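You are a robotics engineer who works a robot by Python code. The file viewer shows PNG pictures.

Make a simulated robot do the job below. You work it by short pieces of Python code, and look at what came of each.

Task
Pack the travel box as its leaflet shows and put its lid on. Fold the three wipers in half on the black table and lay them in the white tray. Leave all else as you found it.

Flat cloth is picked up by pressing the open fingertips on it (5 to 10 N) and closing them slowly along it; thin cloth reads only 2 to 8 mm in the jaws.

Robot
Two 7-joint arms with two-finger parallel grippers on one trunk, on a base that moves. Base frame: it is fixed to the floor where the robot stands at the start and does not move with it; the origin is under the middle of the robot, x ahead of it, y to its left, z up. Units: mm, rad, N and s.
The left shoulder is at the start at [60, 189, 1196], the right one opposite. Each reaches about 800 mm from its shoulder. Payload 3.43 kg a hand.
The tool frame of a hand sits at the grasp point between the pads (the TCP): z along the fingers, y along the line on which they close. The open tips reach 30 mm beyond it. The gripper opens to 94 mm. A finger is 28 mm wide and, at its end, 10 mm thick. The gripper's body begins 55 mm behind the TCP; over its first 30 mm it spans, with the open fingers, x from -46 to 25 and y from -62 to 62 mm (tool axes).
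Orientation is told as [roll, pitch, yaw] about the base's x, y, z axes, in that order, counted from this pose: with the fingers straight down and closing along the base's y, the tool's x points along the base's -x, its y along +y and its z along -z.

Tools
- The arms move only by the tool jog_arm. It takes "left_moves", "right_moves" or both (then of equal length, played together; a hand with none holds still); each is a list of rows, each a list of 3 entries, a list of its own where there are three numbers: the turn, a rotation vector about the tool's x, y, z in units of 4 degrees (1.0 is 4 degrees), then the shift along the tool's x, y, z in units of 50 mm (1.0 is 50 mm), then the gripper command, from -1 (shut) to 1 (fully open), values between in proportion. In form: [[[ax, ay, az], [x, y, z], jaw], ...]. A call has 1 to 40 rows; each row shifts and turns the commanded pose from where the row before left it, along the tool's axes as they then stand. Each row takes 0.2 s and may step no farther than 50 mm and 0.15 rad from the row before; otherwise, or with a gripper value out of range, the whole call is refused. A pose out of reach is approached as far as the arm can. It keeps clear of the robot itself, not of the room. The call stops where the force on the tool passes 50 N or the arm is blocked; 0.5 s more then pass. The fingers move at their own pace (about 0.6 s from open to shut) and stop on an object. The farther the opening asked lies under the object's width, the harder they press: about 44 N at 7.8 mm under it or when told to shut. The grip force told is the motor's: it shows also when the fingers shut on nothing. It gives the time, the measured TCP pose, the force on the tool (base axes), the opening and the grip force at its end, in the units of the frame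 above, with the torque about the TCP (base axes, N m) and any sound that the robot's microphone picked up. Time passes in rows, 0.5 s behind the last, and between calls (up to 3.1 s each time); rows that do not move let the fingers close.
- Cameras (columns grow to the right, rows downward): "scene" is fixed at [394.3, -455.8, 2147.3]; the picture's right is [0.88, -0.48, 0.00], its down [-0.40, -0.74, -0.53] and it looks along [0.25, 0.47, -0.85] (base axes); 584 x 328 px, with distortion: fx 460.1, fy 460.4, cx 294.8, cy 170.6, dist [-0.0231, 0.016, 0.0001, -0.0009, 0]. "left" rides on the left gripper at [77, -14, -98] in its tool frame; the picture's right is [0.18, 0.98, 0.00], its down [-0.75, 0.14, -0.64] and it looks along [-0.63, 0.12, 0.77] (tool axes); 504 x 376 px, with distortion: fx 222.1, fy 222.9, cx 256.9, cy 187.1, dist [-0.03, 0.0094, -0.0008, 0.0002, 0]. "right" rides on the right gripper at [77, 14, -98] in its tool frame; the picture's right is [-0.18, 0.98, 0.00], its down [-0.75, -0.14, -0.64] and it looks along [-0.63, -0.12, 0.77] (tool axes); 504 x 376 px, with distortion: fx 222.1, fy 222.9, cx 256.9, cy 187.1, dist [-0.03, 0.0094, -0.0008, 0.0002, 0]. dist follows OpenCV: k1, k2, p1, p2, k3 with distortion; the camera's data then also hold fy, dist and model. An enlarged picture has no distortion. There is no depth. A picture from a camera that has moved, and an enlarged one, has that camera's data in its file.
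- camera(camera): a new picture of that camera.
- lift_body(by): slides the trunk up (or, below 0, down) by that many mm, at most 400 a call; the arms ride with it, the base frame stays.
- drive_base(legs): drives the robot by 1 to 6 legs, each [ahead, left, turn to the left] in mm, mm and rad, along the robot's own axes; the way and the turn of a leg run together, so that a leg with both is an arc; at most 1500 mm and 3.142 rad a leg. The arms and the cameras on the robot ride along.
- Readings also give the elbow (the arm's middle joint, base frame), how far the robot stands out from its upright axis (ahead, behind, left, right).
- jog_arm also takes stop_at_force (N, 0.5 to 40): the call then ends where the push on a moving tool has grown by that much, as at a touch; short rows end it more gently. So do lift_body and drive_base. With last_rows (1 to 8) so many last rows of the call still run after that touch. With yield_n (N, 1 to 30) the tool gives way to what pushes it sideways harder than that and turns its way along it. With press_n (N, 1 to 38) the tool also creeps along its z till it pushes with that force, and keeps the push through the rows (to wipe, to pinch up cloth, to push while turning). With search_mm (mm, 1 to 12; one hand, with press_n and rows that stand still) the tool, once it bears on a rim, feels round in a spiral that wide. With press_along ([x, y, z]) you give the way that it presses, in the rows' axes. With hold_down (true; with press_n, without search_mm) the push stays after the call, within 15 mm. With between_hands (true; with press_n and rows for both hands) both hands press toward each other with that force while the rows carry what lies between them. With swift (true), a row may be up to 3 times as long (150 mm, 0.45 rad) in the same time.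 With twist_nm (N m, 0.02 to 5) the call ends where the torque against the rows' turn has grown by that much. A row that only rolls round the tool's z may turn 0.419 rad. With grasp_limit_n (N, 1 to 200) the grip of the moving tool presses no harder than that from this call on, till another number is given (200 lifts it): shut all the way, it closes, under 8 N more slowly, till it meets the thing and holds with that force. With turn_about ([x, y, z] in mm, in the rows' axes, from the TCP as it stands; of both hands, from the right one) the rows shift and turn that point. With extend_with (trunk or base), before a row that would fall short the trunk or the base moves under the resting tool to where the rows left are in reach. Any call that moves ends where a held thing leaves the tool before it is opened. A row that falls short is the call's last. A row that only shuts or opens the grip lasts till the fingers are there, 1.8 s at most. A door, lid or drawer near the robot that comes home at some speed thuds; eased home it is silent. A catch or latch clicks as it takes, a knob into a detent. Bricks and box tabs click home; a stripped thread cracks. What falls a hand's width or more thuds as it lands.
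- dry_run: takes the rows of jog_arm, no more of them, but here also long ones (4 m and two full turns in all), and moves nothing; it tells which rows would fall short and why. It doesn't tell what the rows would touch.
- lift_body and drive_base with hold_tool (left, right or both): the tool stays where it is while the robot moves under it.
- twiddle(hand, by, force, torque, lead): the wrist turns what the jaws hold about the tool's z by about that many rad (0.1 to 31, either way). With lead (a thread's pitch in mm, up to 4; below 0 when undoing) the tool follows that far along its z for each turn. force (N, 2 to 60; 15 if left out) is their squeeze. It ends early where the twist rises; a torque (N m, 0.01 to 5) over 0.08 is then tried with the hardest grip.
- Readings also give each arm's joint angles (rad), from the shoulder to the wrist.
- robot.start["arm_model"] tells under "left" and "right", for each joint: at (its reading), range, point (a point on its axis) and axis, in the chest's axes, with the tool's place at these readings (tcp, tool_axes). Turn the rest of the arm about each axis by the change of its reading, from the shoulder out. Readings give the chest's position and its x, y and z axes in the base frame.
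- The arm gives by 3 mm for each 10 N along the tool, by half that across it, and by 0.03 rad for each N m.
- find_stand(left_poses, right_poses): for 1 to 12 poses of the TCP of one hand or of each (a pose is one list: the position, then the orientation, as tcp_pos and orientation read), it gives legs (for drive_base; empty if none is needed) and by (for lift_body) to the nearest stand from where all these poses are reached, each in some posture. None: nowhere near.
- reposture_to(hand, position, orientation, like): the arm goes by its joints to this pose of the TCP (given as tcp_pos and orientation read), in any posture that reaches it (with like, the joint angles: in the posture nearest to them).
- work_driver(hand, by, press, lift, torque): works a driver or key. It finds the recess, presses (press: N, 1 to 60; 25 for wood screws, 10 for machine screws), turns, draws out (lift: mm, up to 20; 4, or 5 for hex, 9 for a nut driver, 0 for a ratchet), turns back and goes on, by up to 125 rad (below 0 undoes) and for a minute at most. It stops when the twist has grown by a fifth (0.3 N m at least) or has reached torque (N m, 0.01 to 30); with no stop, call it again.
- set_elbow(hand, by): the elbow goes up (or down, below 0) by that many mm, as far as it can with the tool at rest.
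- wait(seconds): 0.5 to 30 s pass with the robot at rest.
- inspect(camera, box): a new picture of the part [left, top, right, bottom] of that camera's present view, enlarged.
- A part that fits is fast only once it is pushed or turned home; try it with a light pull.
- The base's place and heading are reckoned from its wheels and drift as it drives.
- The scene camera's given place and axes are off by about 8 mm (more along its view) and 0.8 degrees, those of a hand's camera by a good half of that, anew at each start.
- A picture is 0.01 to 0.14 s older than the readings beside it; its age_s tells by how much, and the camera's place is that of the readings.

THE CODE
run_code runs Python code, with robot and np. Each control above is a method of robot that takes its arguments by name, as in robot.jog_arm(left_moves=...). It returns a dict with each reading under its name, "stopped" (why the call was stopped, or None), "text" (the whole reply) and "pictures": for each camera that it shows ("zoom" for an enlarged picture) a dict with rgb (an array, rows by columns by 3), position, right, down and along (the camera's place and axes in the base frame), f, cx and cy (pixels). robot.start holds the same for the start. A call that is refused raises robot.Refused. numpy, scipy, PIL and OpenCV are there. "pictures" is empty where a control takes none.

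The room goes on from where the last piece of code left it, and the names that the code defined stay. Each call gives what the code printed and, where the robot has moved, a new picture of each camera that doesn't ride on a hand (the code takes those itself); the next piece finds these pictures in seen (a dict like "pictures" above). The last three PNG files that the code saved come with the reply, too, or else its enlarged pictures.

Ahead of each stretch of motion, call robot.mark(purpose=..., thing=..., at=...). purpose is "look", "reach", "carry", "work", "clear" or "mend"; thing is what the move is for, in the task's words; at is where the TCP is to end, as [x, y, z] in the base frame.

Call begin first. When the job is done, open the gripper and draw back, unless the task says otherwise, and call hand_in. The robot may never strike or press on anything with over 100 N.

Request:
begin()

```text
The code runs in /workdir/runs/start0.
time_s: 0.0
left_tcp_pos: [450.5, 151.2, 975.5]
left_orientation: [0.003, 0.007, -0.002]
left_contact_force: [0.0, 0.0, 0.0]
left_moment: [0.0, 0.0, 0.0]
left_finger_gap: 94.1
left_gripper_force: 0.1
left_joint angles: [-0.098, 0.527, 0.41, 1.686, -0.005, 0.525, 0.099]
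left_elbow: [287.0, 166.9, 1398.9]
right_tcp_pos: [308.1, -161.1, 1045.9]
right_orientation: [0.0, 0.002, -0.009]
right_contact_force: [0.0, 0.0, 0.0]
right_moment: [0.0, 0.0, 0.0]
right_finger_gap: 94.1
right_gripper_force: 0.1
right_joint angles: [-0.113, -0.103, 0.616, 2.145, 0.0, 0.483, 0.12]
right_elbow: [151.2, -178.0, 1475.1]
trunk travel left (down, up): [-768.0, 222.0]
robot x, y, heading: [-2.2, 1.0, 0.002]
stands out: [500.0, 230.0, 260.0, 260.0]
chest position: [1.6, -0.3, 1195.6]
chest axes: [[1.0, 0.0, -0.0013], [0.0, 1.0, 0.0001], [0.0013, -0.0001, 1.0]]
at 0 s; pictures: scene
```

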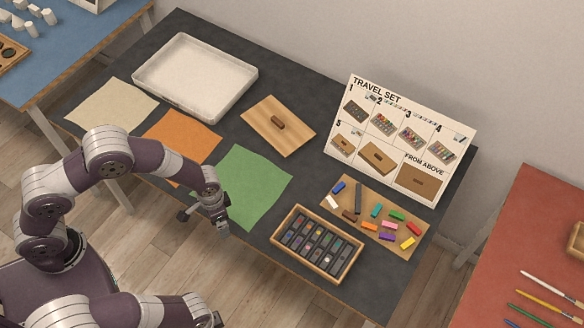

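```python
from PIL import Image
import json
print(robot.start.keys())
print(robot.start['arm_model'])
def save(p,name,scale=1):
    im=Image.fromarray(p['rgb'])
    if scale!=1: im=im.resize((int(im.width*scale),int(im.height*scale)),Image.LANCZOS)
    im.save(name)
r=robot.inspect(camera='scene',box=[315,65,485,215]); print(r['text']); z1=r['pictures']['zoom']; print({k:v for k,v in z1.items() if k!='rgb'}, z1['rgb'].shape)
save(z1,'a.png')
r=robot.inspect(camera='scene',box=[310,165,440,270]); z2=r['pictures']['zoom'];save(z2,'b.png')
r=robot.inspect(camera='scene',box=[260,195,375,295]); z3=r['pictures']['zoom'];save(z3,'c.png')
```

```text
dict_keys(['stopped', 'text', 'time_s', 'left_tcp_pos', 'left_orientation', 'left_contact_force', 'left_moment', 'left_finger_gap', 'left_gripper_force', 'left_joint angles', 'left_elbow', 'right_tcp_pos', 'right_orientation', 'right_contact_force', 'right_moment', 'right_finger_gap', 'right_gripper_force', 'right_joint angles', 'right_elbow', 'trunk travel left (down, up)', 'robot x, y, heading', 'stands out', 'chest position', 'chest axes', 'pictures', 'arm_model'])
{'left': {'at': [-0.09791, 0.52657, 0.40998, 1.68669, -0.00489, 0.52482, 0.10001], 'range': [[-2.25147, 2.25147], [-0.31416, 2.70526], [-0.45379, 1.65806], [0.03491, 2.56563], [-2.86234, 2.86234], [-2.00713, 0.95993], [-3.00197, 3.00197]], 'point': [[58.5, 188.9, -99.5], [58.4, 188.9, 0.5], [137.6, 181.1, 137.8], [285.3, 166.6, 204.2], [358.0, 159.5, 146.3], [448.9, 150.6, -13.4], [448.6, 150.8, -83.4]], 'axis': [[-0.0013, 0.0001, 1.0], [0.0977, 0.9952, 0.0001], [0.0977, 0.9952, 0.0001], [0.0977, 0.9952, 0.0001], [-0.4943, 0.0485, 0.868], [0.1019, 0.9948, 0.0025], [0.0048, -0.003, 1.0]], 'slides': [False, False, False, False, False, False, False], 'tcp': [447.9, 151.2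, -218.4], 'tool_axes': [[-1.0, 0.0021, 0.0048], [0.0021, 1.0, 0.003], [-0.0048, 0.003, -1.0]]}, 'right': {'at': [-0.1131, -0.10263, 0.61575, 2.14518, 0.00035, 0.48328, 0.12095], 'range': [[-2.25147, 2.25147], [-0.31416, 2.70526], [-0.45379, 1.65806], [0.03491, 2.56563], [-2.86234, 2.86234], [-2.00713, 0.95993], [-3.00197, 3.00197]], 'point': [[58.5, -188.8, -99.5], [58.4, -188.8, 0.5], [42.0, -190.6, 158.4], [149.3, -178.4, 279.8], [219.9, -170.4, 219.4], [305.0, -160.8, 56.6], [305.1, -160.8, -13.4]], 'axis': [[0.0013, -0.0001, -1.0], [-0.1128, 0.9936, -0.0002], [-0.1128, 0.9936, -0.0002], [-0.1128, 0.9936, -0.0002], [0.4629, 0.0524, -0.8849], [-0.1125, 0.9937, 0.0], [0.0012, 0.0001, -1.0]], 'slides': [False, False, False, False, False, False, False], 'tcp': [305.3, -160.7, -148.4], 'tool_axes': [[-1.0, 0.0083, -0.0012], [0.0083, 1.0, 0.0001], [0.0012, 0.0001, -1.0]]}}
2.17 times; it has an f, cx and cy of its own
{'position': array([ 394.3, -455.8, 2147.3]), 'right': array([ 0.8799, -0.4751,  0.    ]), 'down': array([-0.4017, -0.7439, -0.5342]), 'along': array([ 0.2538,  0.47  , -0.8454]), 'f': 999.6, 'cx': 62.2, 'cy': 230.3, 'age_s': 0.031} (327, 584, 3)
at 0 s; pictures: a.png, b.png, c.png
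```

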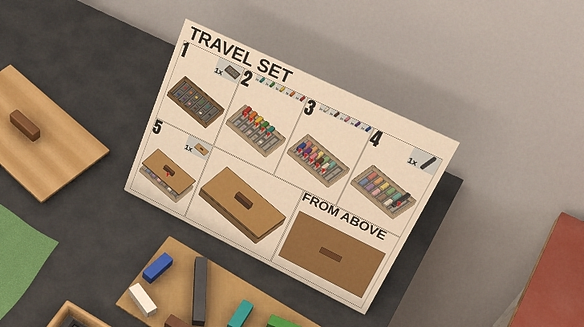

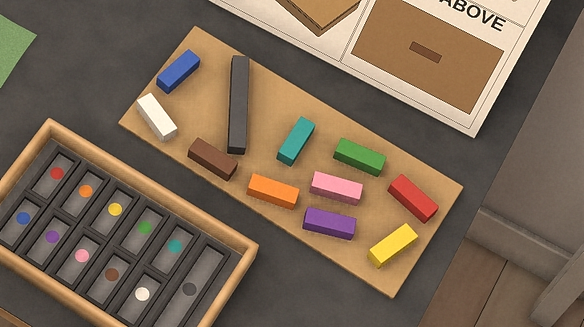

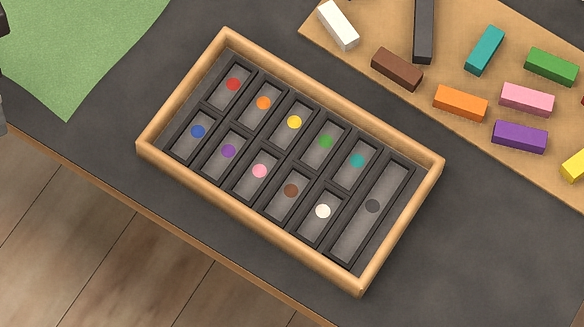

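```python
r=robot.inspect(camera='scene',box=[335,80,405,140]); print(r['text']); save(r['pictures']['zoom'],'a.png',2)
r=robot.inspect(camera='scene',box=[395,100,470,170]); print(r['text']);save(r['pictures']['zoom'],'b.png',2)
r=robot.inspect(camera='scene',box=[322,115,402,180]); print(r['text']);save(r['pictures']['zoom'],'c.png',2)
```

```text
5.44 times; it has an f, cx and cy of its own
4.66 times; it has an f, cx and cy of its own
5.03 times; it has an f, cx and cy of its own
at 0 s; pictures: a.png, b.png, c.png
```

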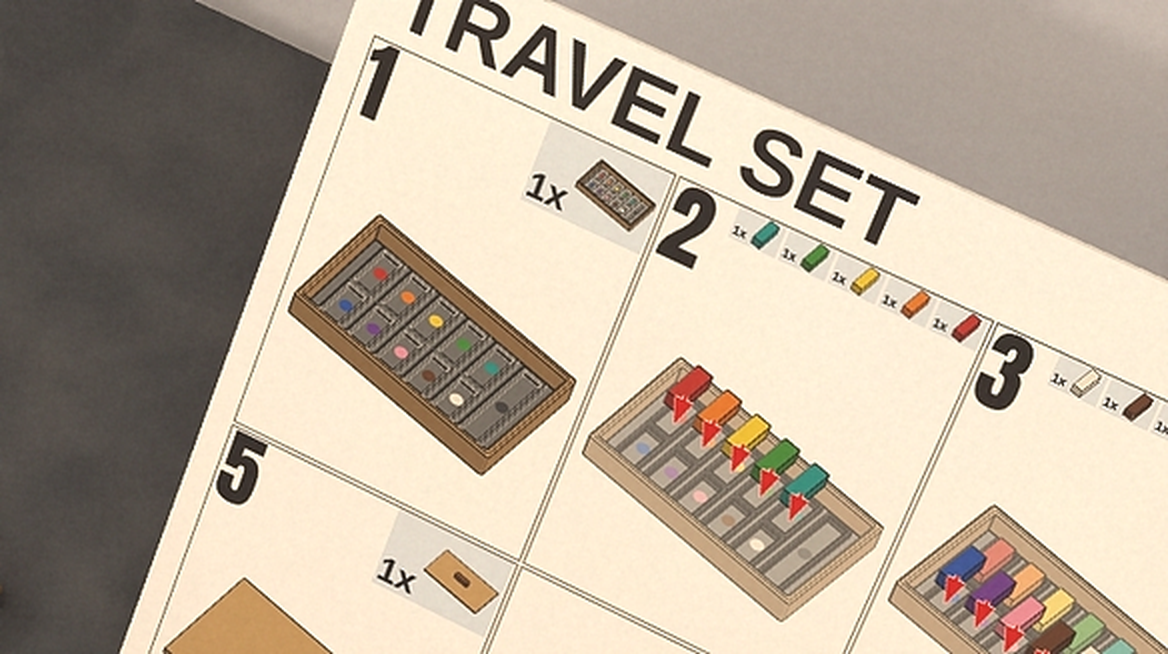

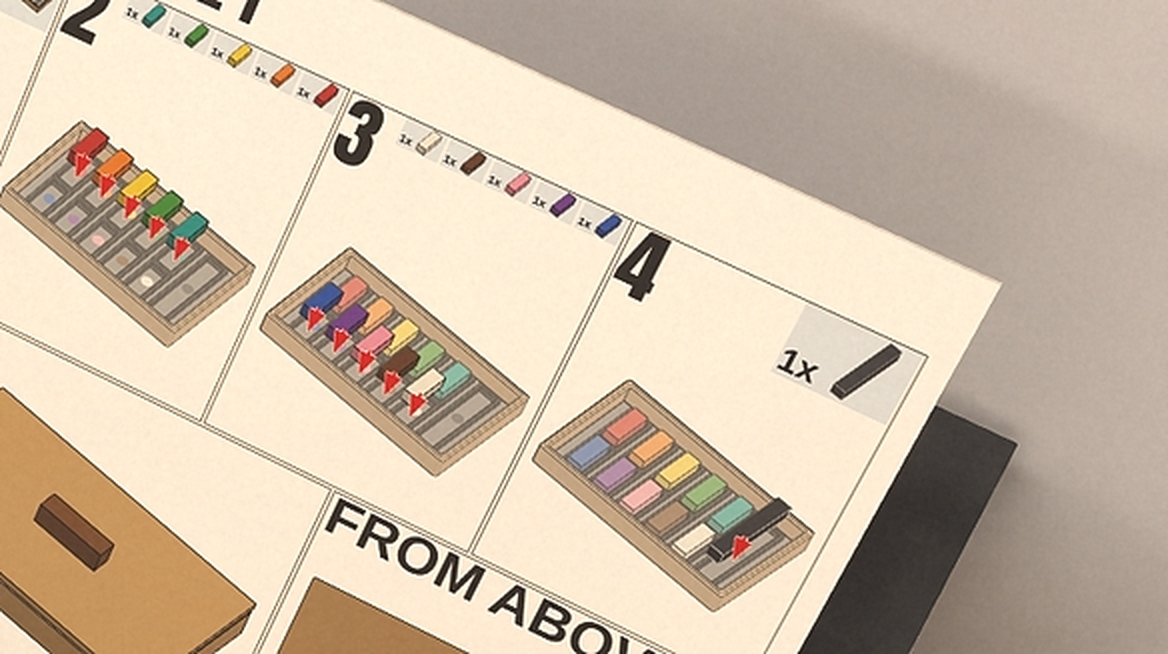

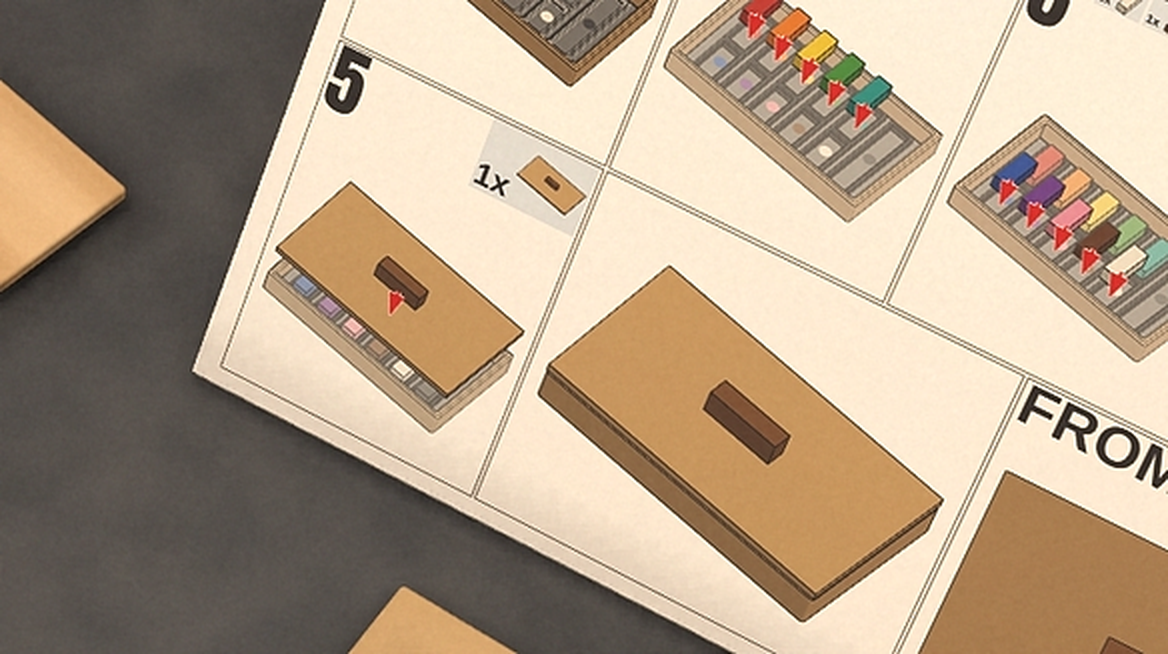

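```python
L0=robot.camera(camera='left')['pictures']['left']; R0=robot.camera(camera='right')['pictures']['right']; S0=robot.camera(camera='scene')['pictures']['scene']
for p in (L0,R0,S0): print({k:v for k,v in p.items() if k!='rgb'})
save(L0,'a.png',2);save(R0,'b.png',2);save(S0,'c.png',2)
```

```text
{'position': array([ 374.8,  137.5, 1073.6]), 'right': array([-0.183 ,  0.9831,  0.0037]), 'down': array([0.7589, 0.1389, 0.6361]), 'along': array([ 0.6249,  0.1192, -0.7716]), 'f': 222.1, 'cx': 256.9, 'cy': 187.1, 'fy': 222.9, 'dist': array([-0.03  ,  0.0094, -0.0008,  0.0002,  0.    ]), 'model': 'radial', 'age_s': 0.051}
{'position': array([ 231.6, -145.4, 1144.3]), 'right': array([ 0.1913,  0.9815, -0.0011]), 'down': array([ 0.7539, -0.1462,  0.6405]), 'along': array([ 0.6285, -0.1234, -0.7679]), 'f': 222.1, 'cx': 256.9, 'cy': 187.1, 'fy': 222.9, 'dist': array([-0.03  ,  0.0094, -0.0008,  0.0002,  0.    ]), 'model': 'radial', 'age_s': 0.022}
{'position': array([ 394.3, -455.8, 2147.3]), 'right': array([ 0.8799, -0.4751,  0.    ]), 'down': array([-0.4017, -0.7439, -0.5342]), 'along': array([ 0.2538,  0.47  , -0.8454]), 'f': 460.1, 'cx': 294.8, 'cy': 170.6, 'fy': 460.4, 'dist': array([-0.0231,  0.016 ,  0.0001, -0.0009,  0.    ]), 'model': 'radial', 'age_s': 0.031}
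at 0 s; pictures: a.png, b.png, c.png
```

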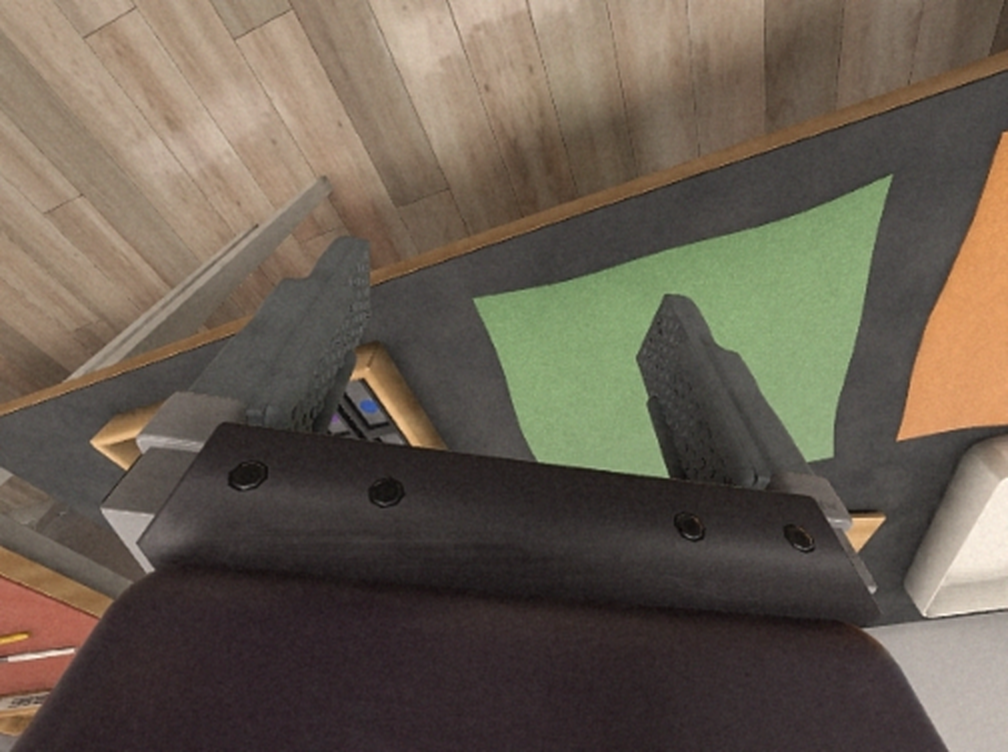

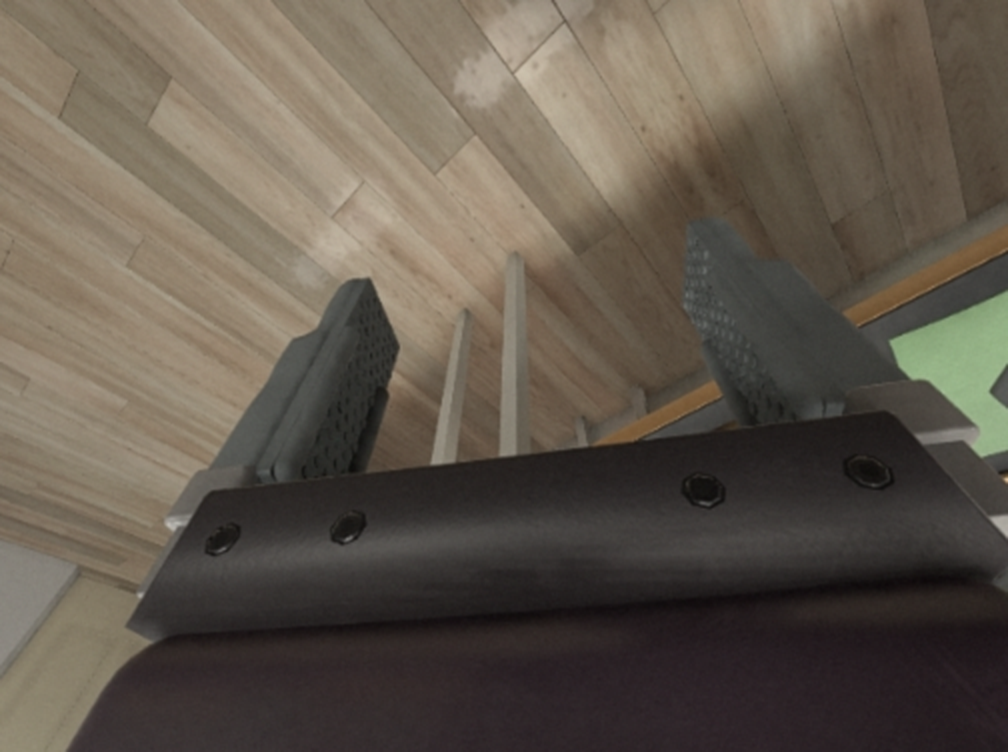

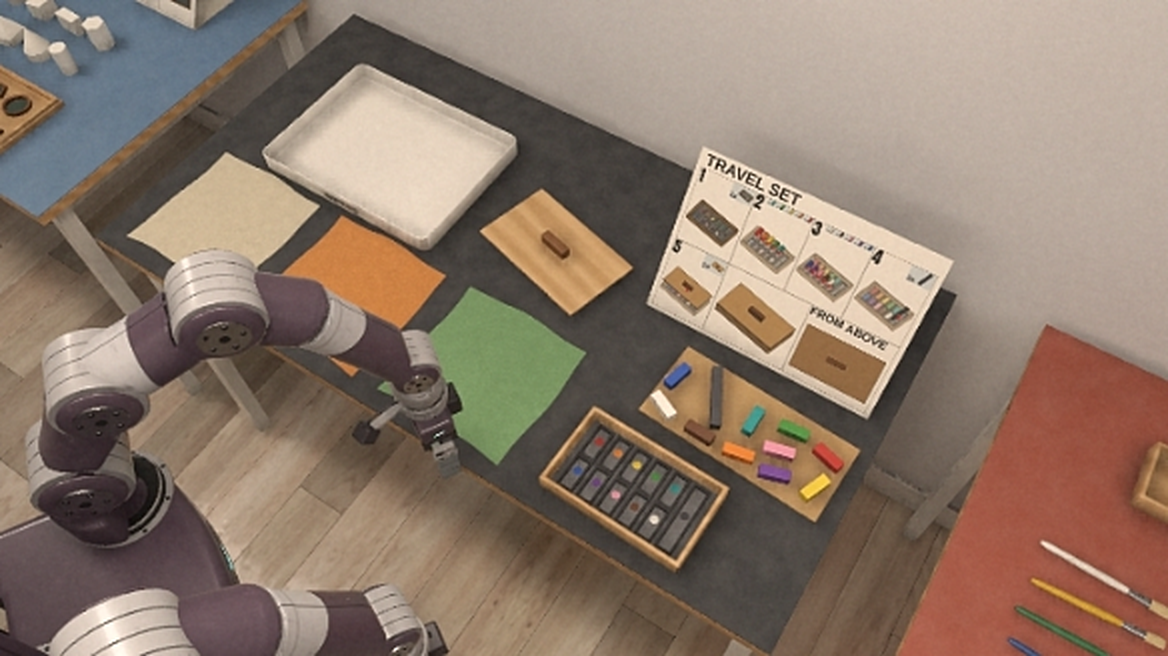

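```python
import cv2
from scipy.spatial.transform import Rotation as Rot
np.set_printoptions(precision=1,suppress=True,linewidth=160)
def Kof(p): return np.array([[p['f'],0,p['cx']],[0,p.get('fy',p['f']),p['cy']],[0,0,1.]])
def Rof(p):
    M=np.array([p['right'],p['down'],p['along']]).T
    u,s,vt=np.linalg.svd(M); return u@vt
def ray(p,uv):
    uv=np.array(uv,float).reshape(-1,1,2)
    d=np.array(p['dist'],float) if 'dist' in p and p['dist'] is not None else np.zeros(5)
    n=cv2.undistortPoints(uv,Kof(p),d).reshape(-1,2)
    v=np.c_[n,np.ones(len(n))]@Rof(p).T
    return v/np.linalg.norm(v,axis=1,keepdims=True)
def onz(p,uv,z):
    v=ray(p,uv); o=np.array(p['position'],float)
    P=o+v*((z-o[2])/v[:,2])[:,None]
    return P if np.ndim(uv)>1 else P[0]
def proj(p,P):
    P=np.array(P,float); Q=(P.reshape(-1,3)-p['position'])@Rof(p)
    d=np.array(p['dist'],float) if 'dist' in p and p['dist'] is not None else np.zeros(5)
    uv=cv2.projectPoints(Q.reshape(-1,1,3),np.zeros(3),np.zeros(3),Kof(p),d)[0].reshape(-1,2)
    return uv if P.ndim>1 else uv[0]
def tri(obs):
    A=np.zeros((3,3));b=np.zeros(3)
    for p,uv in obs:
        v=ray(p,uv)[0];M=np.eye(3)-np.outer(v,v);A+=M;b+=M@p['position']
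    X=np.linalg.solve(A,b)
    return X,[np.linalg.norm(np.cross(ray(p,uv)[0],X-p['position'])) for p,uv in obs]
h=lambda u,v:((u-0.5)/2,(v-0.5)/2)
for s,l in [((498,464),(474,298)),((472,288),(833,457)),((380,388),(892,175)),((445,275),(898,440)),((541,480),(370,343)),((677,569),(92,441))]:
    print(tri([(S0,h(*s)),(L0,h(*l))]))
```

```text
(array([549.5, 149.5, 795. ]), [np.float64(15.219215667680805), np.float64(15.219215667680912)])
(array([666.5, 519.9, 776.7]), [np.float64(8.870624556734214), np.float64(8.87062455673398)])
(array([432.1, 444.2, 707.5]), [np.float64(17.021424608652044), np.float64(17.02142460865196)])
(array([633.3, 569.9, 776.8]), [np.float64(9.281199731234656), np.float64(9.281199731234725)])
(array([591. ,  81.1, 816.6]), [np.float64(18.667857476680094), np.float64(18.667857476680126)])
(array([ 703.3, -140.5,  840.5]), [np.float64(10.702599377211351), np.float64(10.702599377211259)])
at 0 s; pictures: none, as the robot has not moved
```

```python
from PIL import ImageDraw
def ortho(p,z,xr,yr,res=1.0,grid=50):
    xs=np.arange(xr[1],xr[0],-res); ys=np.arange(yr[1],yr[0],-res)
    X,Y=np.meshgrid(xs,ys,indexing='ij')
    P=np.stack([X,Y,np.full_like(X,z,dtype=float)],-1).reshape(-1,3)
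    Q=(P-p['position'])@Rof(p)
    x=Q[:,0]/Q[:,2];y=Q[:,1]/Q[:,2]
    bad=(Q[:,2]<=0)|(x*x+y*y>3)
    if 'dist' in p and p['dist'] is not None:
        k1,k2,p1,p2,k3=p['dist'];r2=x*x+y*y;k=1+k1*r2+k2*r2*r2+k3*r2**3
        x,y=x*k+2*p1*x*y+p2*(r2+2*x*x),y*k+p1*(r2+2*y*y)+2*p2*x*y
    u=x*p['f']+p['cx'];v=y*p.get('fy',p['f'])+p['cy'];u[bad]=-99
    im=cv2.remap(p['rgb'],u.reshape(X.shape).astype(np.float32),v.reshape(X.shape).astype(np.float32),cv2.INTER_CUBIC)
    im=Image.fromarray(im)
    if grid:
        d=ImageDraw.Draw(im,'RGBA')
        for gx in np.arange(np.ceil(xr[0]/grid)*grid,xr[1],grid):
            r=(xr[1]-gx)/res; d.line([(0,r),(im.width,r)],fill=(0,255,255,70)); d.text((2,r),str(int(gx)),fill=(255,255,0))
        for gy in np.arange(np.ceil(yr[0]/grid)*grid,yr[1],grid):
            c=(yr[1]-gy)/res; d.line([(c,0),(c,im.height)],fill=(0,255,255,70)); d.text((c+2,2),str(int(gy)),fill=(255,255,0))
    return im
ortho(S0,780,(300,1200),(-450,1150),1.25,100).save('a.png')
ortho(L0,780,(300,1200),(-450,1150),1.25,100).save('b.png')
```

```text
at 0 s; pictures: a.png, b.png
```

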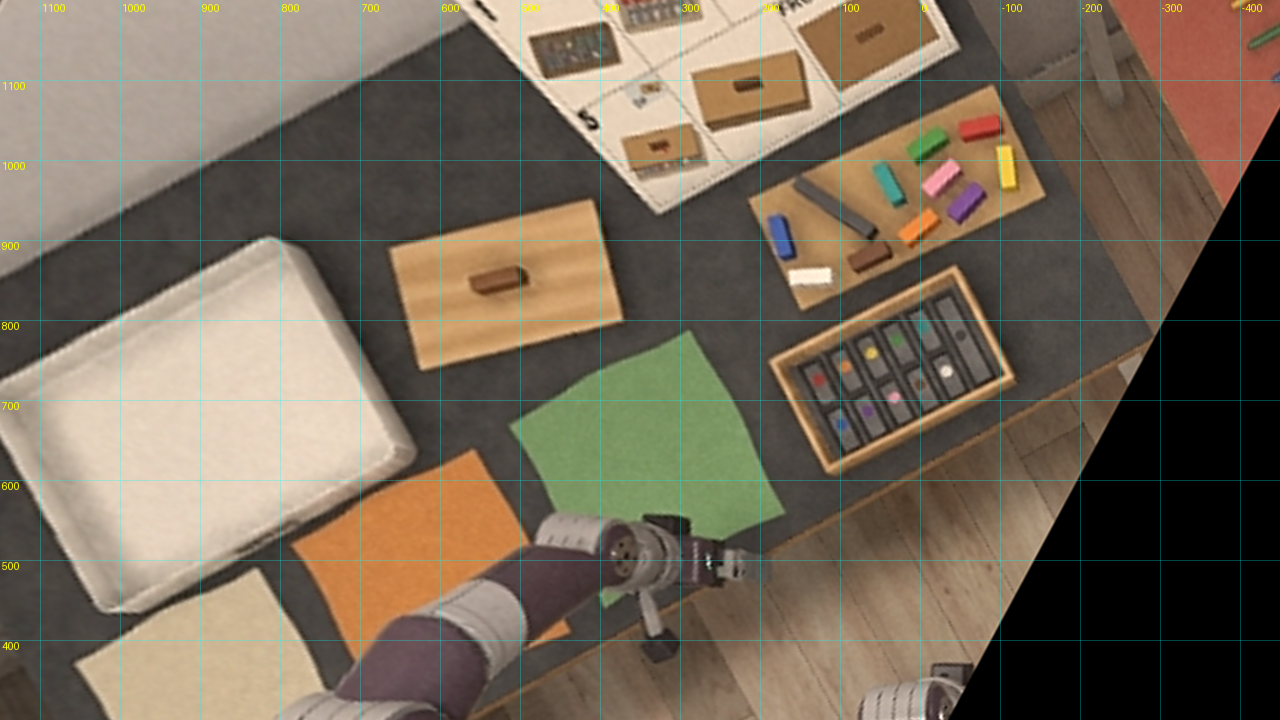

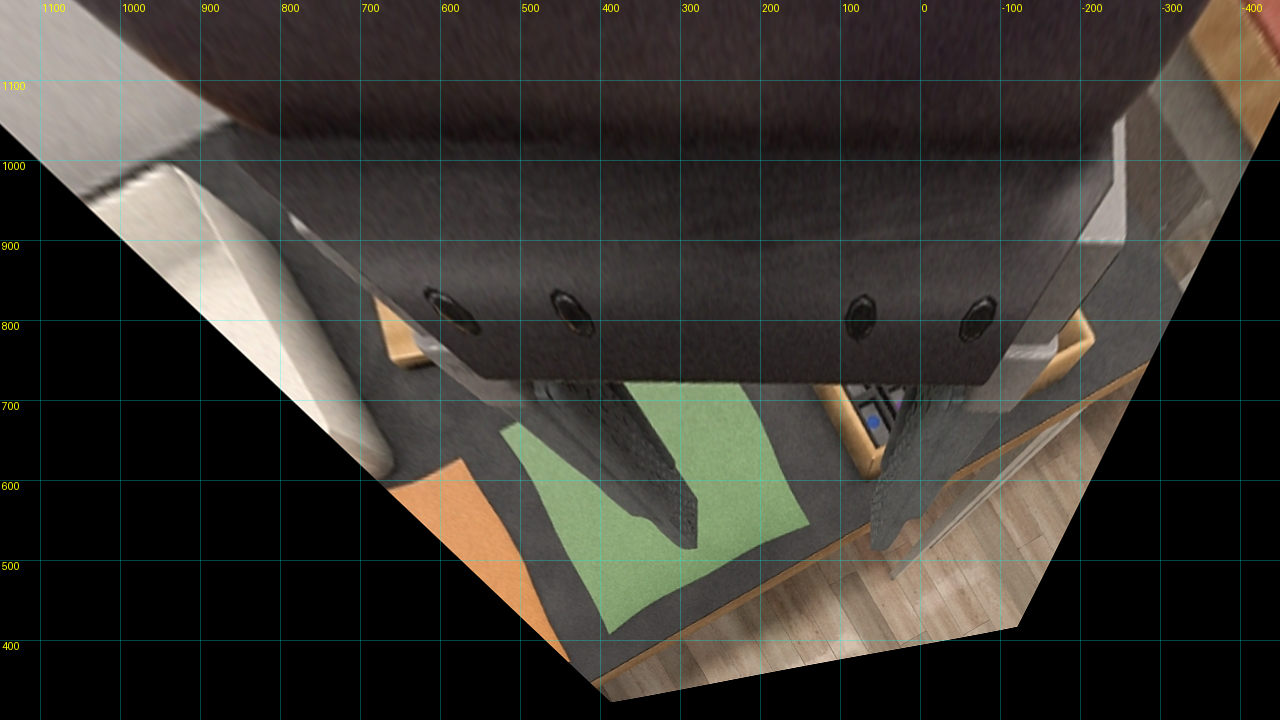

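```python
Zb1=robot.inspect(camera='scene',box=[262,198,358,252])['pictures']['zoom']
Zb2=robot.inspect(camera='scene',box=[275,234,371,288])['pictures']['zoom']
Zl=robot.inspect(camera='scene',box=[222,90,336,160])['pictures']['zoom']
save(Zb1,'a.png',2);save(Zb2,'b.png',2);save(Zl,'c.png',2)
```

```text
at 0 s; pictures: a.png, b.png, c.png
```

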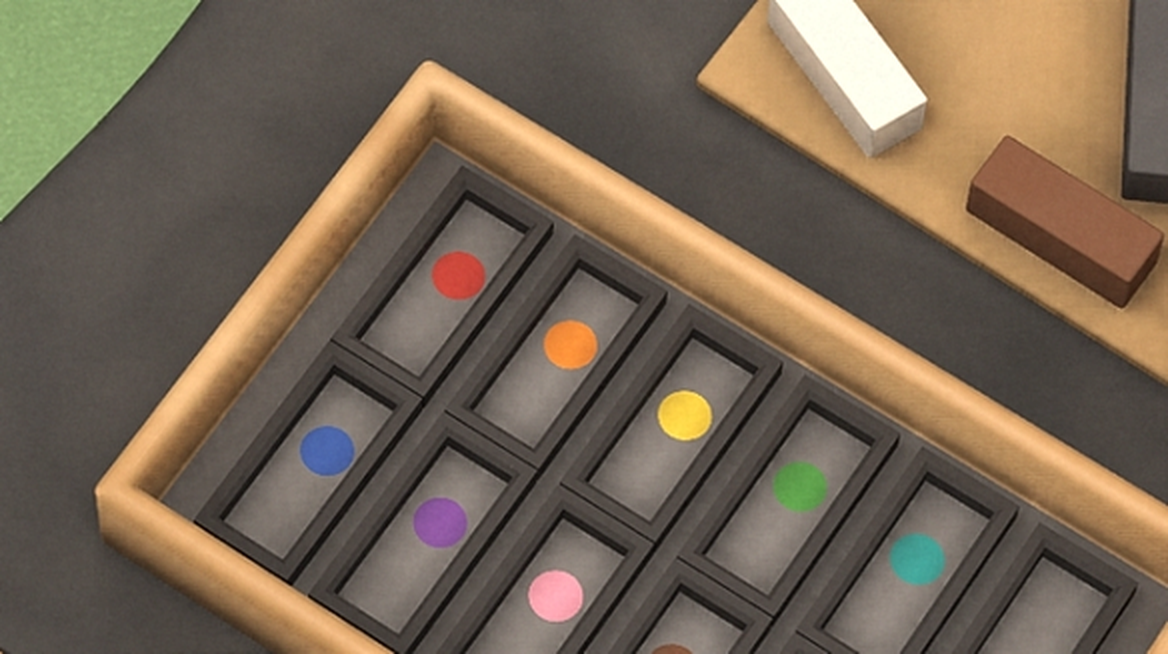

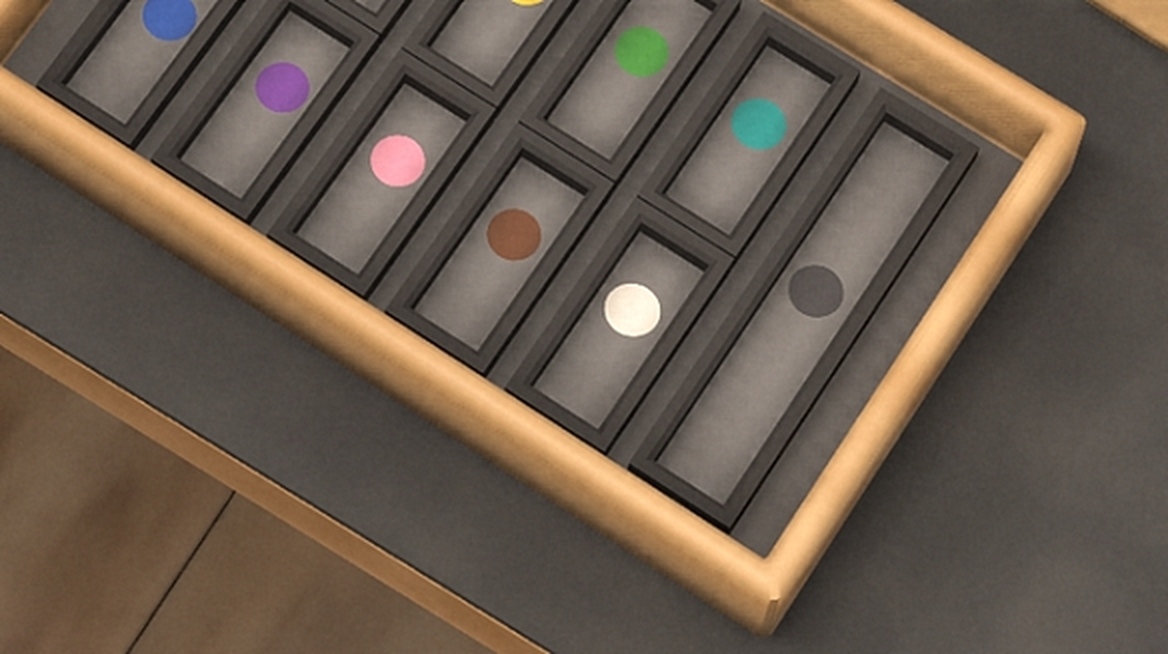

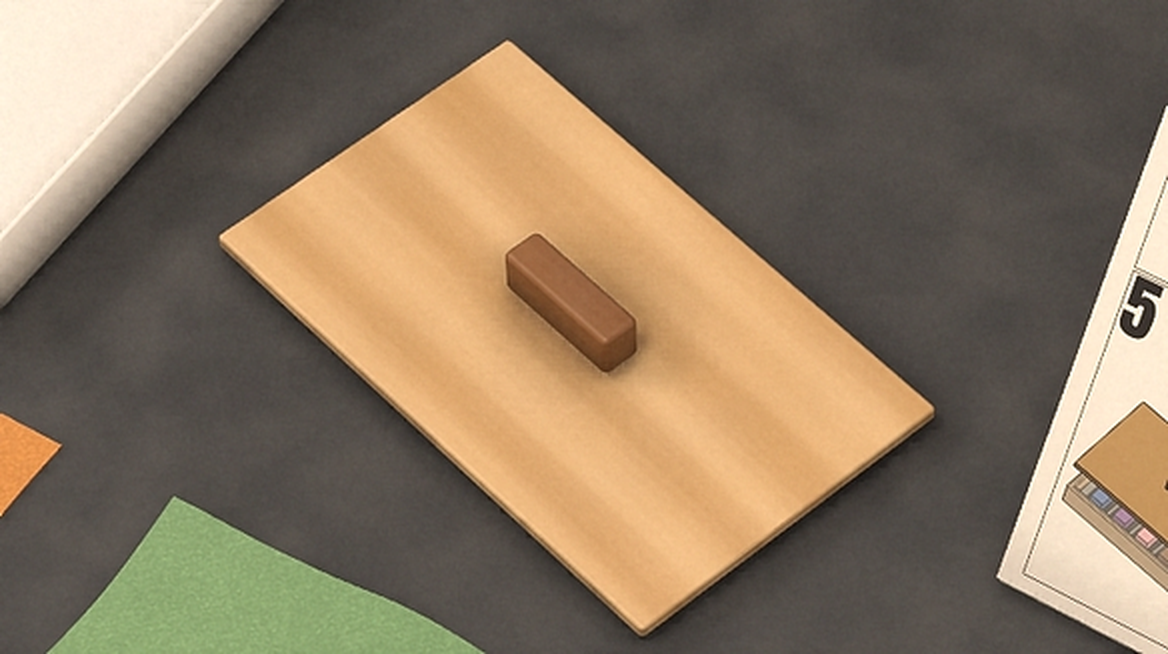

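```python
Zs1=robot.inspect(camera='scene',box=[312,172,408,226])['pictures']['zoom']
Zs2=robot.inspect(camera='scene',box=[338,200,434,258])['pictures']['zoom']
Zt=robot.inspect(camera='scene',box=[55,25,275,140])['pictures']['zoom']
save(Zs1,'a.png',2);save(Zs2,'b.png',2);save(Zt,'c.png',2)
```

```text
at 0 s; pictures: a.png, b.png, c.png
```

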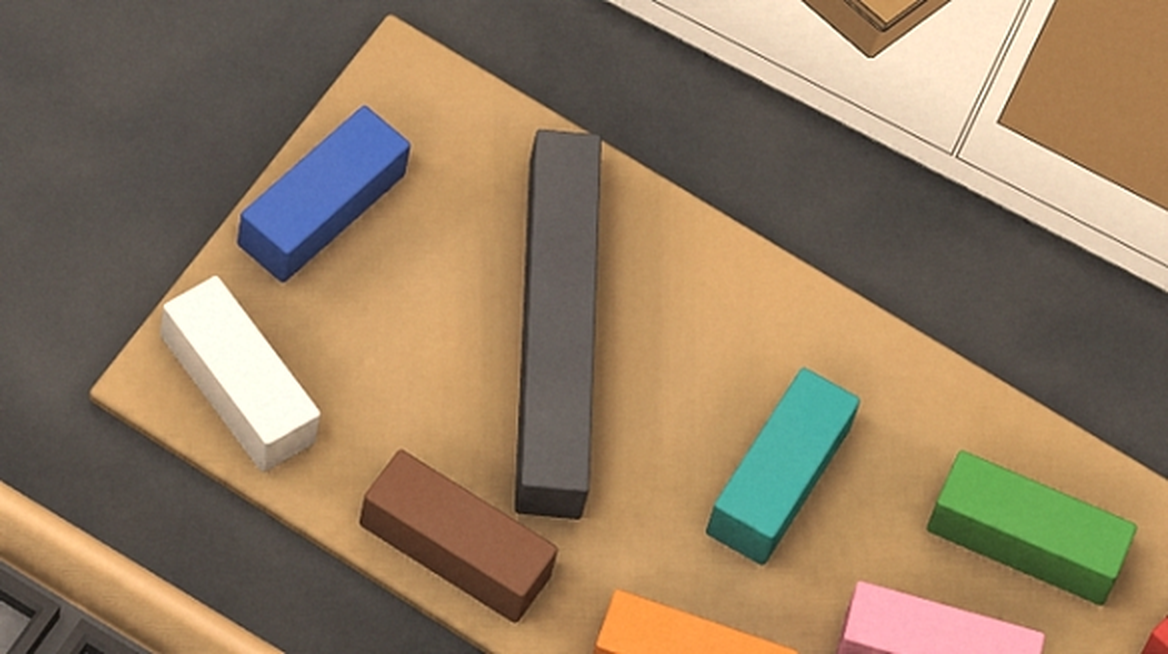

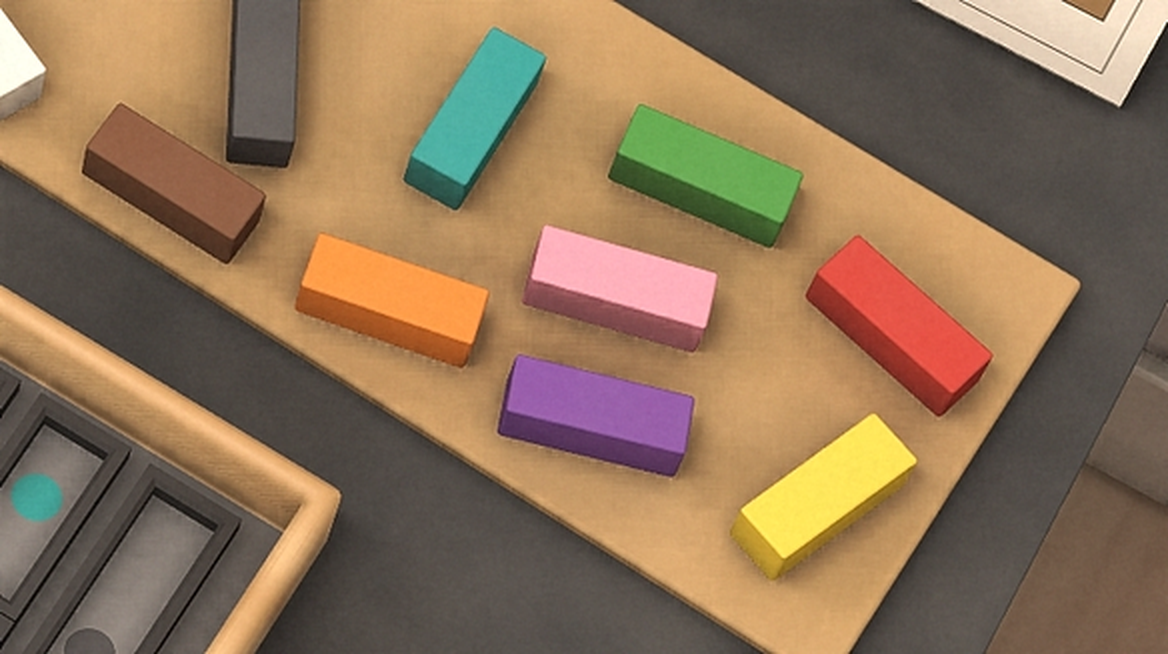

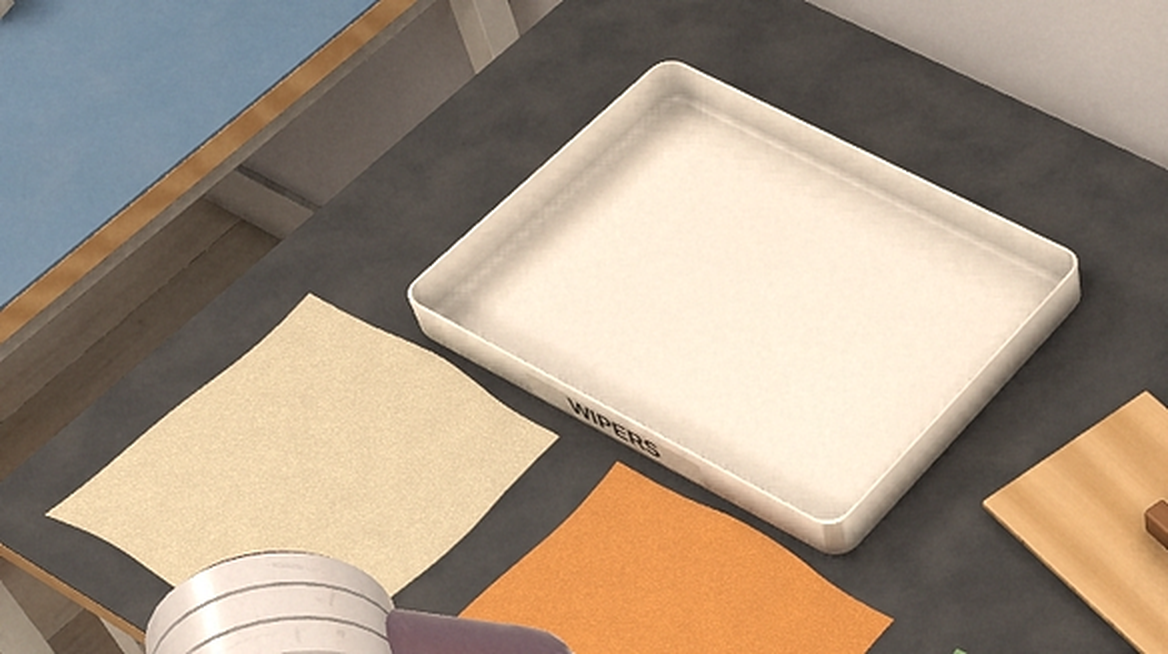

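```python
def H(L): return np.array([h(*q) for q in L])
tops={'blue':(Zs1,[(365,106),(410,146),(287,254),(241,214)]),
'white':(Zs1,[(217,276),(320,411),(265,444),(164,306)]),
'brown':(Zs1,[(401,450),(557,548),(522,595),(365,496)]),
'black':(Zs1,[(537,130),(601,135),(587,491),(519,485)]),
'teal':(Zs2,[(495,28),(546,56),(463,182),(410,154)]),
'green':(Zs2,[(640,104),(803,174),(779,222),(615,150)]),
'pink':(Zs2,[(545,226),(717,273),(702,323),(530,275)]),
'orange':(Zs2,[(321,234),(488,290),(469,340),(301,284)]),
'purple':(Zs2,[(516,355),(694,397),(681,450),(503,407)]),
'red':(Zs2,[(858,236),(992,355),(950,391),(815,272)]),
'yellow':(Zs2,[(875,414),(916,460),(781,560),(740,513)])}
for k,(p,c) in tops.items():
    P=onz(p,H(c),836); e=np.linalg.norm(P-np.roll(P,-1,0),axis=1)
    print(k,P.mean(0),e)
dots={'red':(Zb1,(458,275)),'orange':(Zb1,(570,344)),'yellow':(Zb1,(685,415)),'green':(Zb1,(800,486)),'teal':(Zb1,(917,559)),'blue':(Zb1,(327,451)),'purple':(Zb1,(440,523)),'pink':(Zb1,(555,596)),'brown':(Zb2,(513,234)),'white':(Zb2,(632,310)),'black':(Zb2,(816,291))}
for k,(p,c) in dots.items(): print(k,onz(p,h(*c),823))
P=onz(Zb1,H([(468,190),(529,228),(419,378),(355,339)]),831);print(P,P.mean(0),np.linalg.norm(P-np.roll(P,-1,0),axis=1))
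P=onz(Zb1,H([(463,167),(552,222),(421,398),(331,342)]),831);print(P,P.mean(0),np.linalg.norm(P-np.roll(P,-1,0),axis=1))
P=np.r_[onz(Zb1,H([(98,490),(429,60)]),847),onz(Zb2,H([(1085,120),(775,602)]),847)];print(P,P.mean(0),np.linalg.norm(P-np.roll(P,-1,0),axis=1))
P=onz(Zl,H([(507,40),(935,410),(642,631),(219,236)]),827);print(P,P.mean(0),np.linalg.norm(P-np.roll(P,-1,0),axis=1))
P=onz(Zl,H([(538,232),(637,320),(606,344),(506,254)]),850);print(P,P.mean(0),np.linalg.norm(P-np.roll(P,-1,0),axis=1))
ZL1=robot.inspect(camera='left',box=[150,130,270,240])['pictures']['zoom'];save(ZL1,'a.png',2)
ZL2=robot.inspect(camera='left',box=[380,70,504,280])['pictures']['zoom'];save(ZL2,'b.png',2)
Zg=robot.inspect(camera='scene',box=[160,130,310,240])['pictures']['zoom'];save(Zg,'c.png',2)
```

```text
blue [885.6 148.5 836. ] [17.2 48.9 17.2 49.3]
white [836.9 111.9 836. ] [48.4 18.  48.7 17.3]
brown [862.7  42.8 836. ] [48.6 16.9 48.7 17. ]
black [920.6  84.7 836. ] [ 17.5 109.6  17.9 109.5]
teal [949.7  19.5 836. ] [16.5 48.7 16.7 49.2]
green [996.7 -26.8 836. ] [48.9 17.4 49.1 17. ]
pink [955.5 -44.1 836. ] [48.8 16.4 48.6 16.2]
orange [897.1 -17.  836. ] [48.4 16.7 48.4 16.9]
purple [927.2 -73.  836. ] [49.4 16.7 49.2 16.4]
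red [1017.2  -91.   836. ] [48.6 17.1 48.6 17.5]
yellow [ 968.2 -123.5  836. ] [16.6 50.  16.6 50.1]
red [715.7 107.2 823. ]
orange [731.9  75.8 823. ]
yellow [748.2  43.9 823. ]
green [764.3  12.5 823. ]
teal [780.4 -19.1 823. ]
blue [661.7  79.1 823. ]
purple [677.8  47.6 823. ]
pink [694.   16.1 823. ]
brown [710.  -15.5 823. ]
white [726.2 -47.3 823. ]
black [769.5 -64.9 823. ]
[[728.  124.3 831. ]
 [736.8 106.9 831. ]
 [690.7  82.7 831. ]
 [681.3 100.4 831. ]] [709.2 103.6 831. ] [19.5 52.1 20.  52.5]
[[730.1 130.9 831. ]
 [742.9 105.6 831. ]
 [688.4  77.5 831. ]
 [675.4 102.6 831. ]] [709.2 104.1 831. ] [28.4 61.3 28.3 61.6]
[[ 600.9   87.4  847. ]
 [ 733.3  155.9  847. ]
 [ 846.   -65.4  847. ]
 [ 712.8 -134.5  847. ]] [723.3  10.8 847. ] [149.1 248.3 150.  248.6]
[[873.2 623.1 827. ]
 [933.  378.1 827. ]
 [786.9 341.2 827. ]
 [727.6 586.  827. ]] [830.2 482.1 827. ] [252.2 150.7 251.8 150.3]
[[831.2 511.  850. ]
 [844.9 454.7 850. ]
 [829.2 450.1 850. ]
 [815.4 507.2 850. ]] [830.2 480.8 850. ] [57.9 16.4 58.7 16.2]
at 0 s; pictures: a.png, b.png, c.png
```

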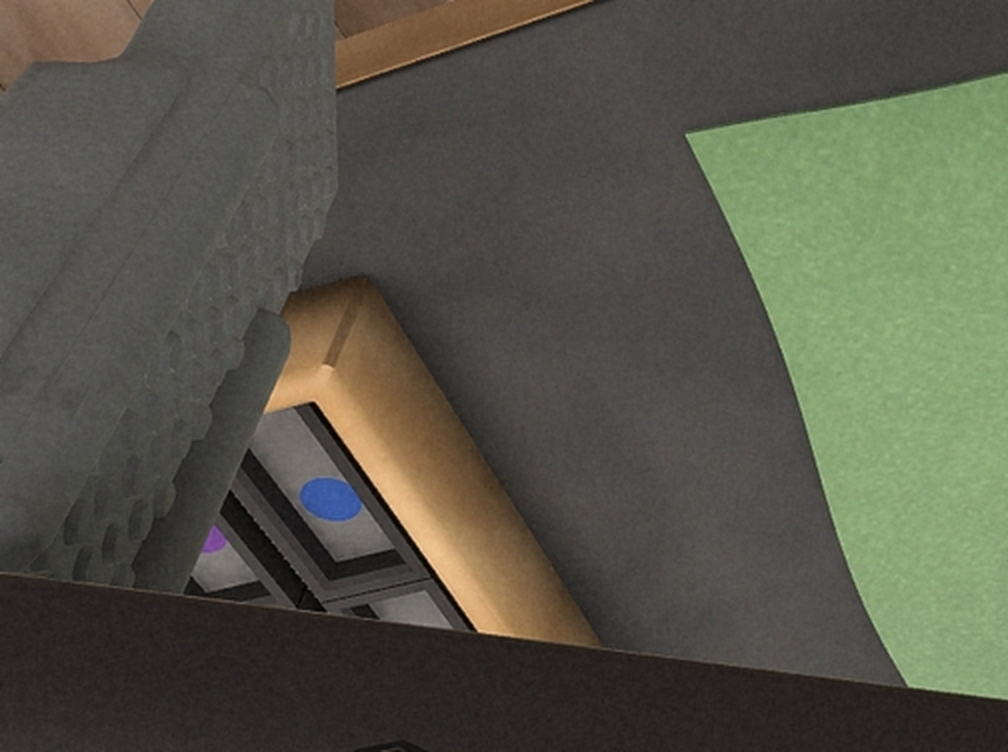

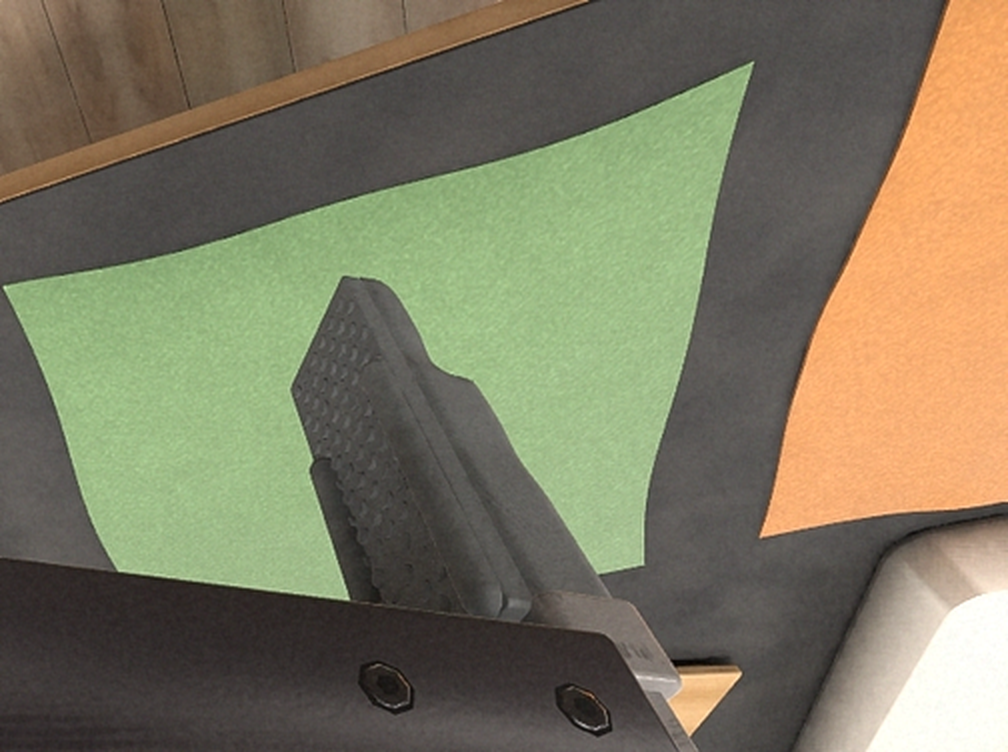

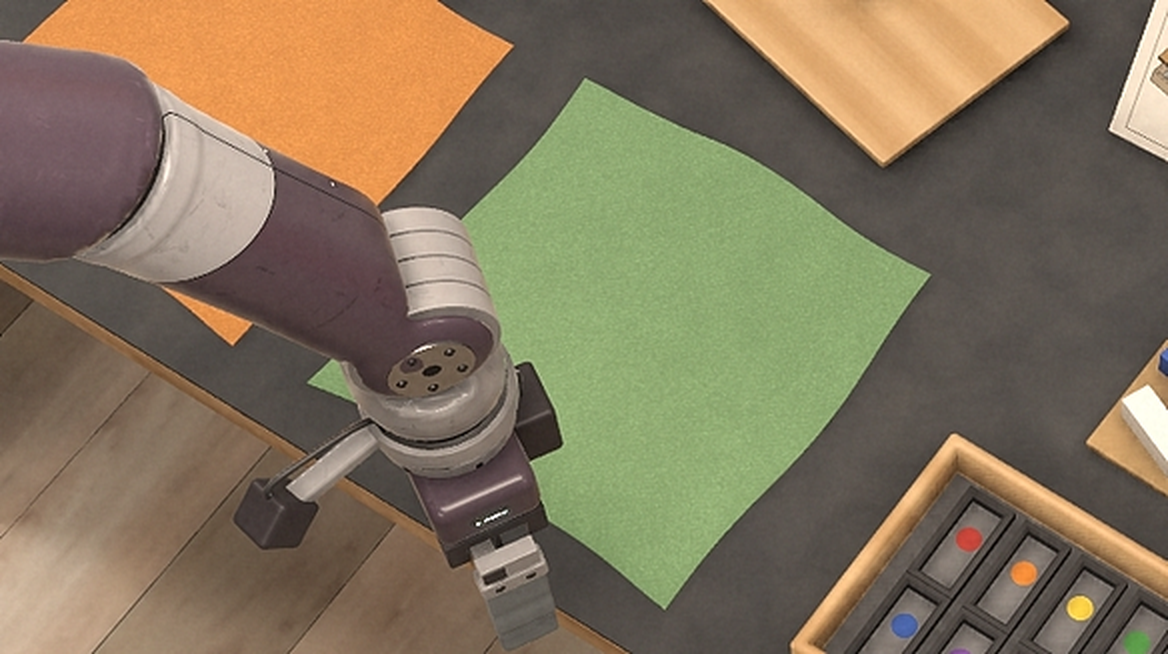

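```python
from scipy.optimize import least_squares
def corr(p,c):
    # c: world translation (3), world rotvec (3)
    q=dict(p); R=Rot.from_rotvec(c[3:6]).as_matrix()@Rof(p)
    q['position']=np.array(p['position'])+c[:3]; q['right'],q['down'],q['along']=R.T; return q
F=[('gFR',0,(Zg,(665,609)),(ZL1,(685,133))),('gFL',0,(Zg,(307,382)),(ZL2,(754,61))),('gBL',0,(Zg,(585,78)),(ZL2,(645,566))),
('oBR',0,(Zg,(514,46)),(ZL2,(761,538))),('blue',None,(Zb1,(327,451)),(ZL1,(331,499))),('boxFL',None,(Zb1,(98,492)),(ZL1,(327,367))),('lidFL',None,(Zl,(219,236)),(ZL2,(742,672)))]
def res(x):
    cs=x[:6];cl=x[6:12];zt=x[12];r=[]
    for i,(n,dz,a,b) in enumerate(F):
        X=x[13+3*i:16+3*i]
        r+=list((proj(corr(a[0],cs),X)-h(*a[1]))/1.0); r+=list((proj(corr(b[0],cl),X)-h(*b[1]))/1.0)
        if dz is not None: r.append((X[2]-zt-dz)/0.5)
    r+=list(cs[:3]/6)+list(cs[3:]/0.01)+list(cl[:3]/4)+list(cl[3:]/0.007)
    return np.array(r)
x0=np.r_[np.zeros(12),817,np.concatenate([onz(a[0],h(*a[1]),820) for n,dz,a,b in F])]
s=least_squares(res,x0,x_scale='jac');x=s.x
print(x[:3],np.degrees(x[3:6]),x[6:9],np.degrees(x[9:12]),x[12]);print(x[13:].reshape(-1,3));print(s.fun)
CS=x[:6].copy();ZT=x[12]
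print(np.sqrt(np.linalg.inv(s.jac.T@s.jac)[12,12]))
# table edges
Sc=corr(S0,CS)
for q in [(354,15),(957,293),(770,655),(104,243)]: print(onz(Sc,h(*q),ZT))
ortho(Sc,ZT,(100,1250),(-450,1250),1.4,100).save('a.png')
```

```text
[-4.4 -1.8 -1. ] [-0.3  0.7  0.9] [2.  0.8 0.4] [-0.1  0.1 -0.2] 821.2166293913589
[[523.7 138.2 821.2]
 [405.4 354.2 821.2]
 [623.7 471.1 821.2]
 [595.4 512.7 821.2]
 [630.9  70.2 823.4]
 [570.3  77.2 848.4]
 [687.6 570.7 829.3]]
[-0.2  0.3  0.   0.1 -0.   0.3  0.3  0.2  0.  -0.   0.1 -0.   0.  -0.1  0.  -0.2 -0.2 -0.2 -0.1  0.   0.  -0.  -0.  -0.   0.  -0.1 -0.  -0.  -0.1 -0.  -0.1
  0.  -0.7 -0.3 -0.2 -0.6  1.3  1.5  0.5  0.2  0.1 -0.3  0.2 -0.5]
5.340631064115533
[ 688.4 1254.5  821.2]
[1371.    61.1  821.2]
[ 742.2 -302.3  821.2]
[ 68.5 875.2 821.2]
at 0 s; pictures: a.png
```

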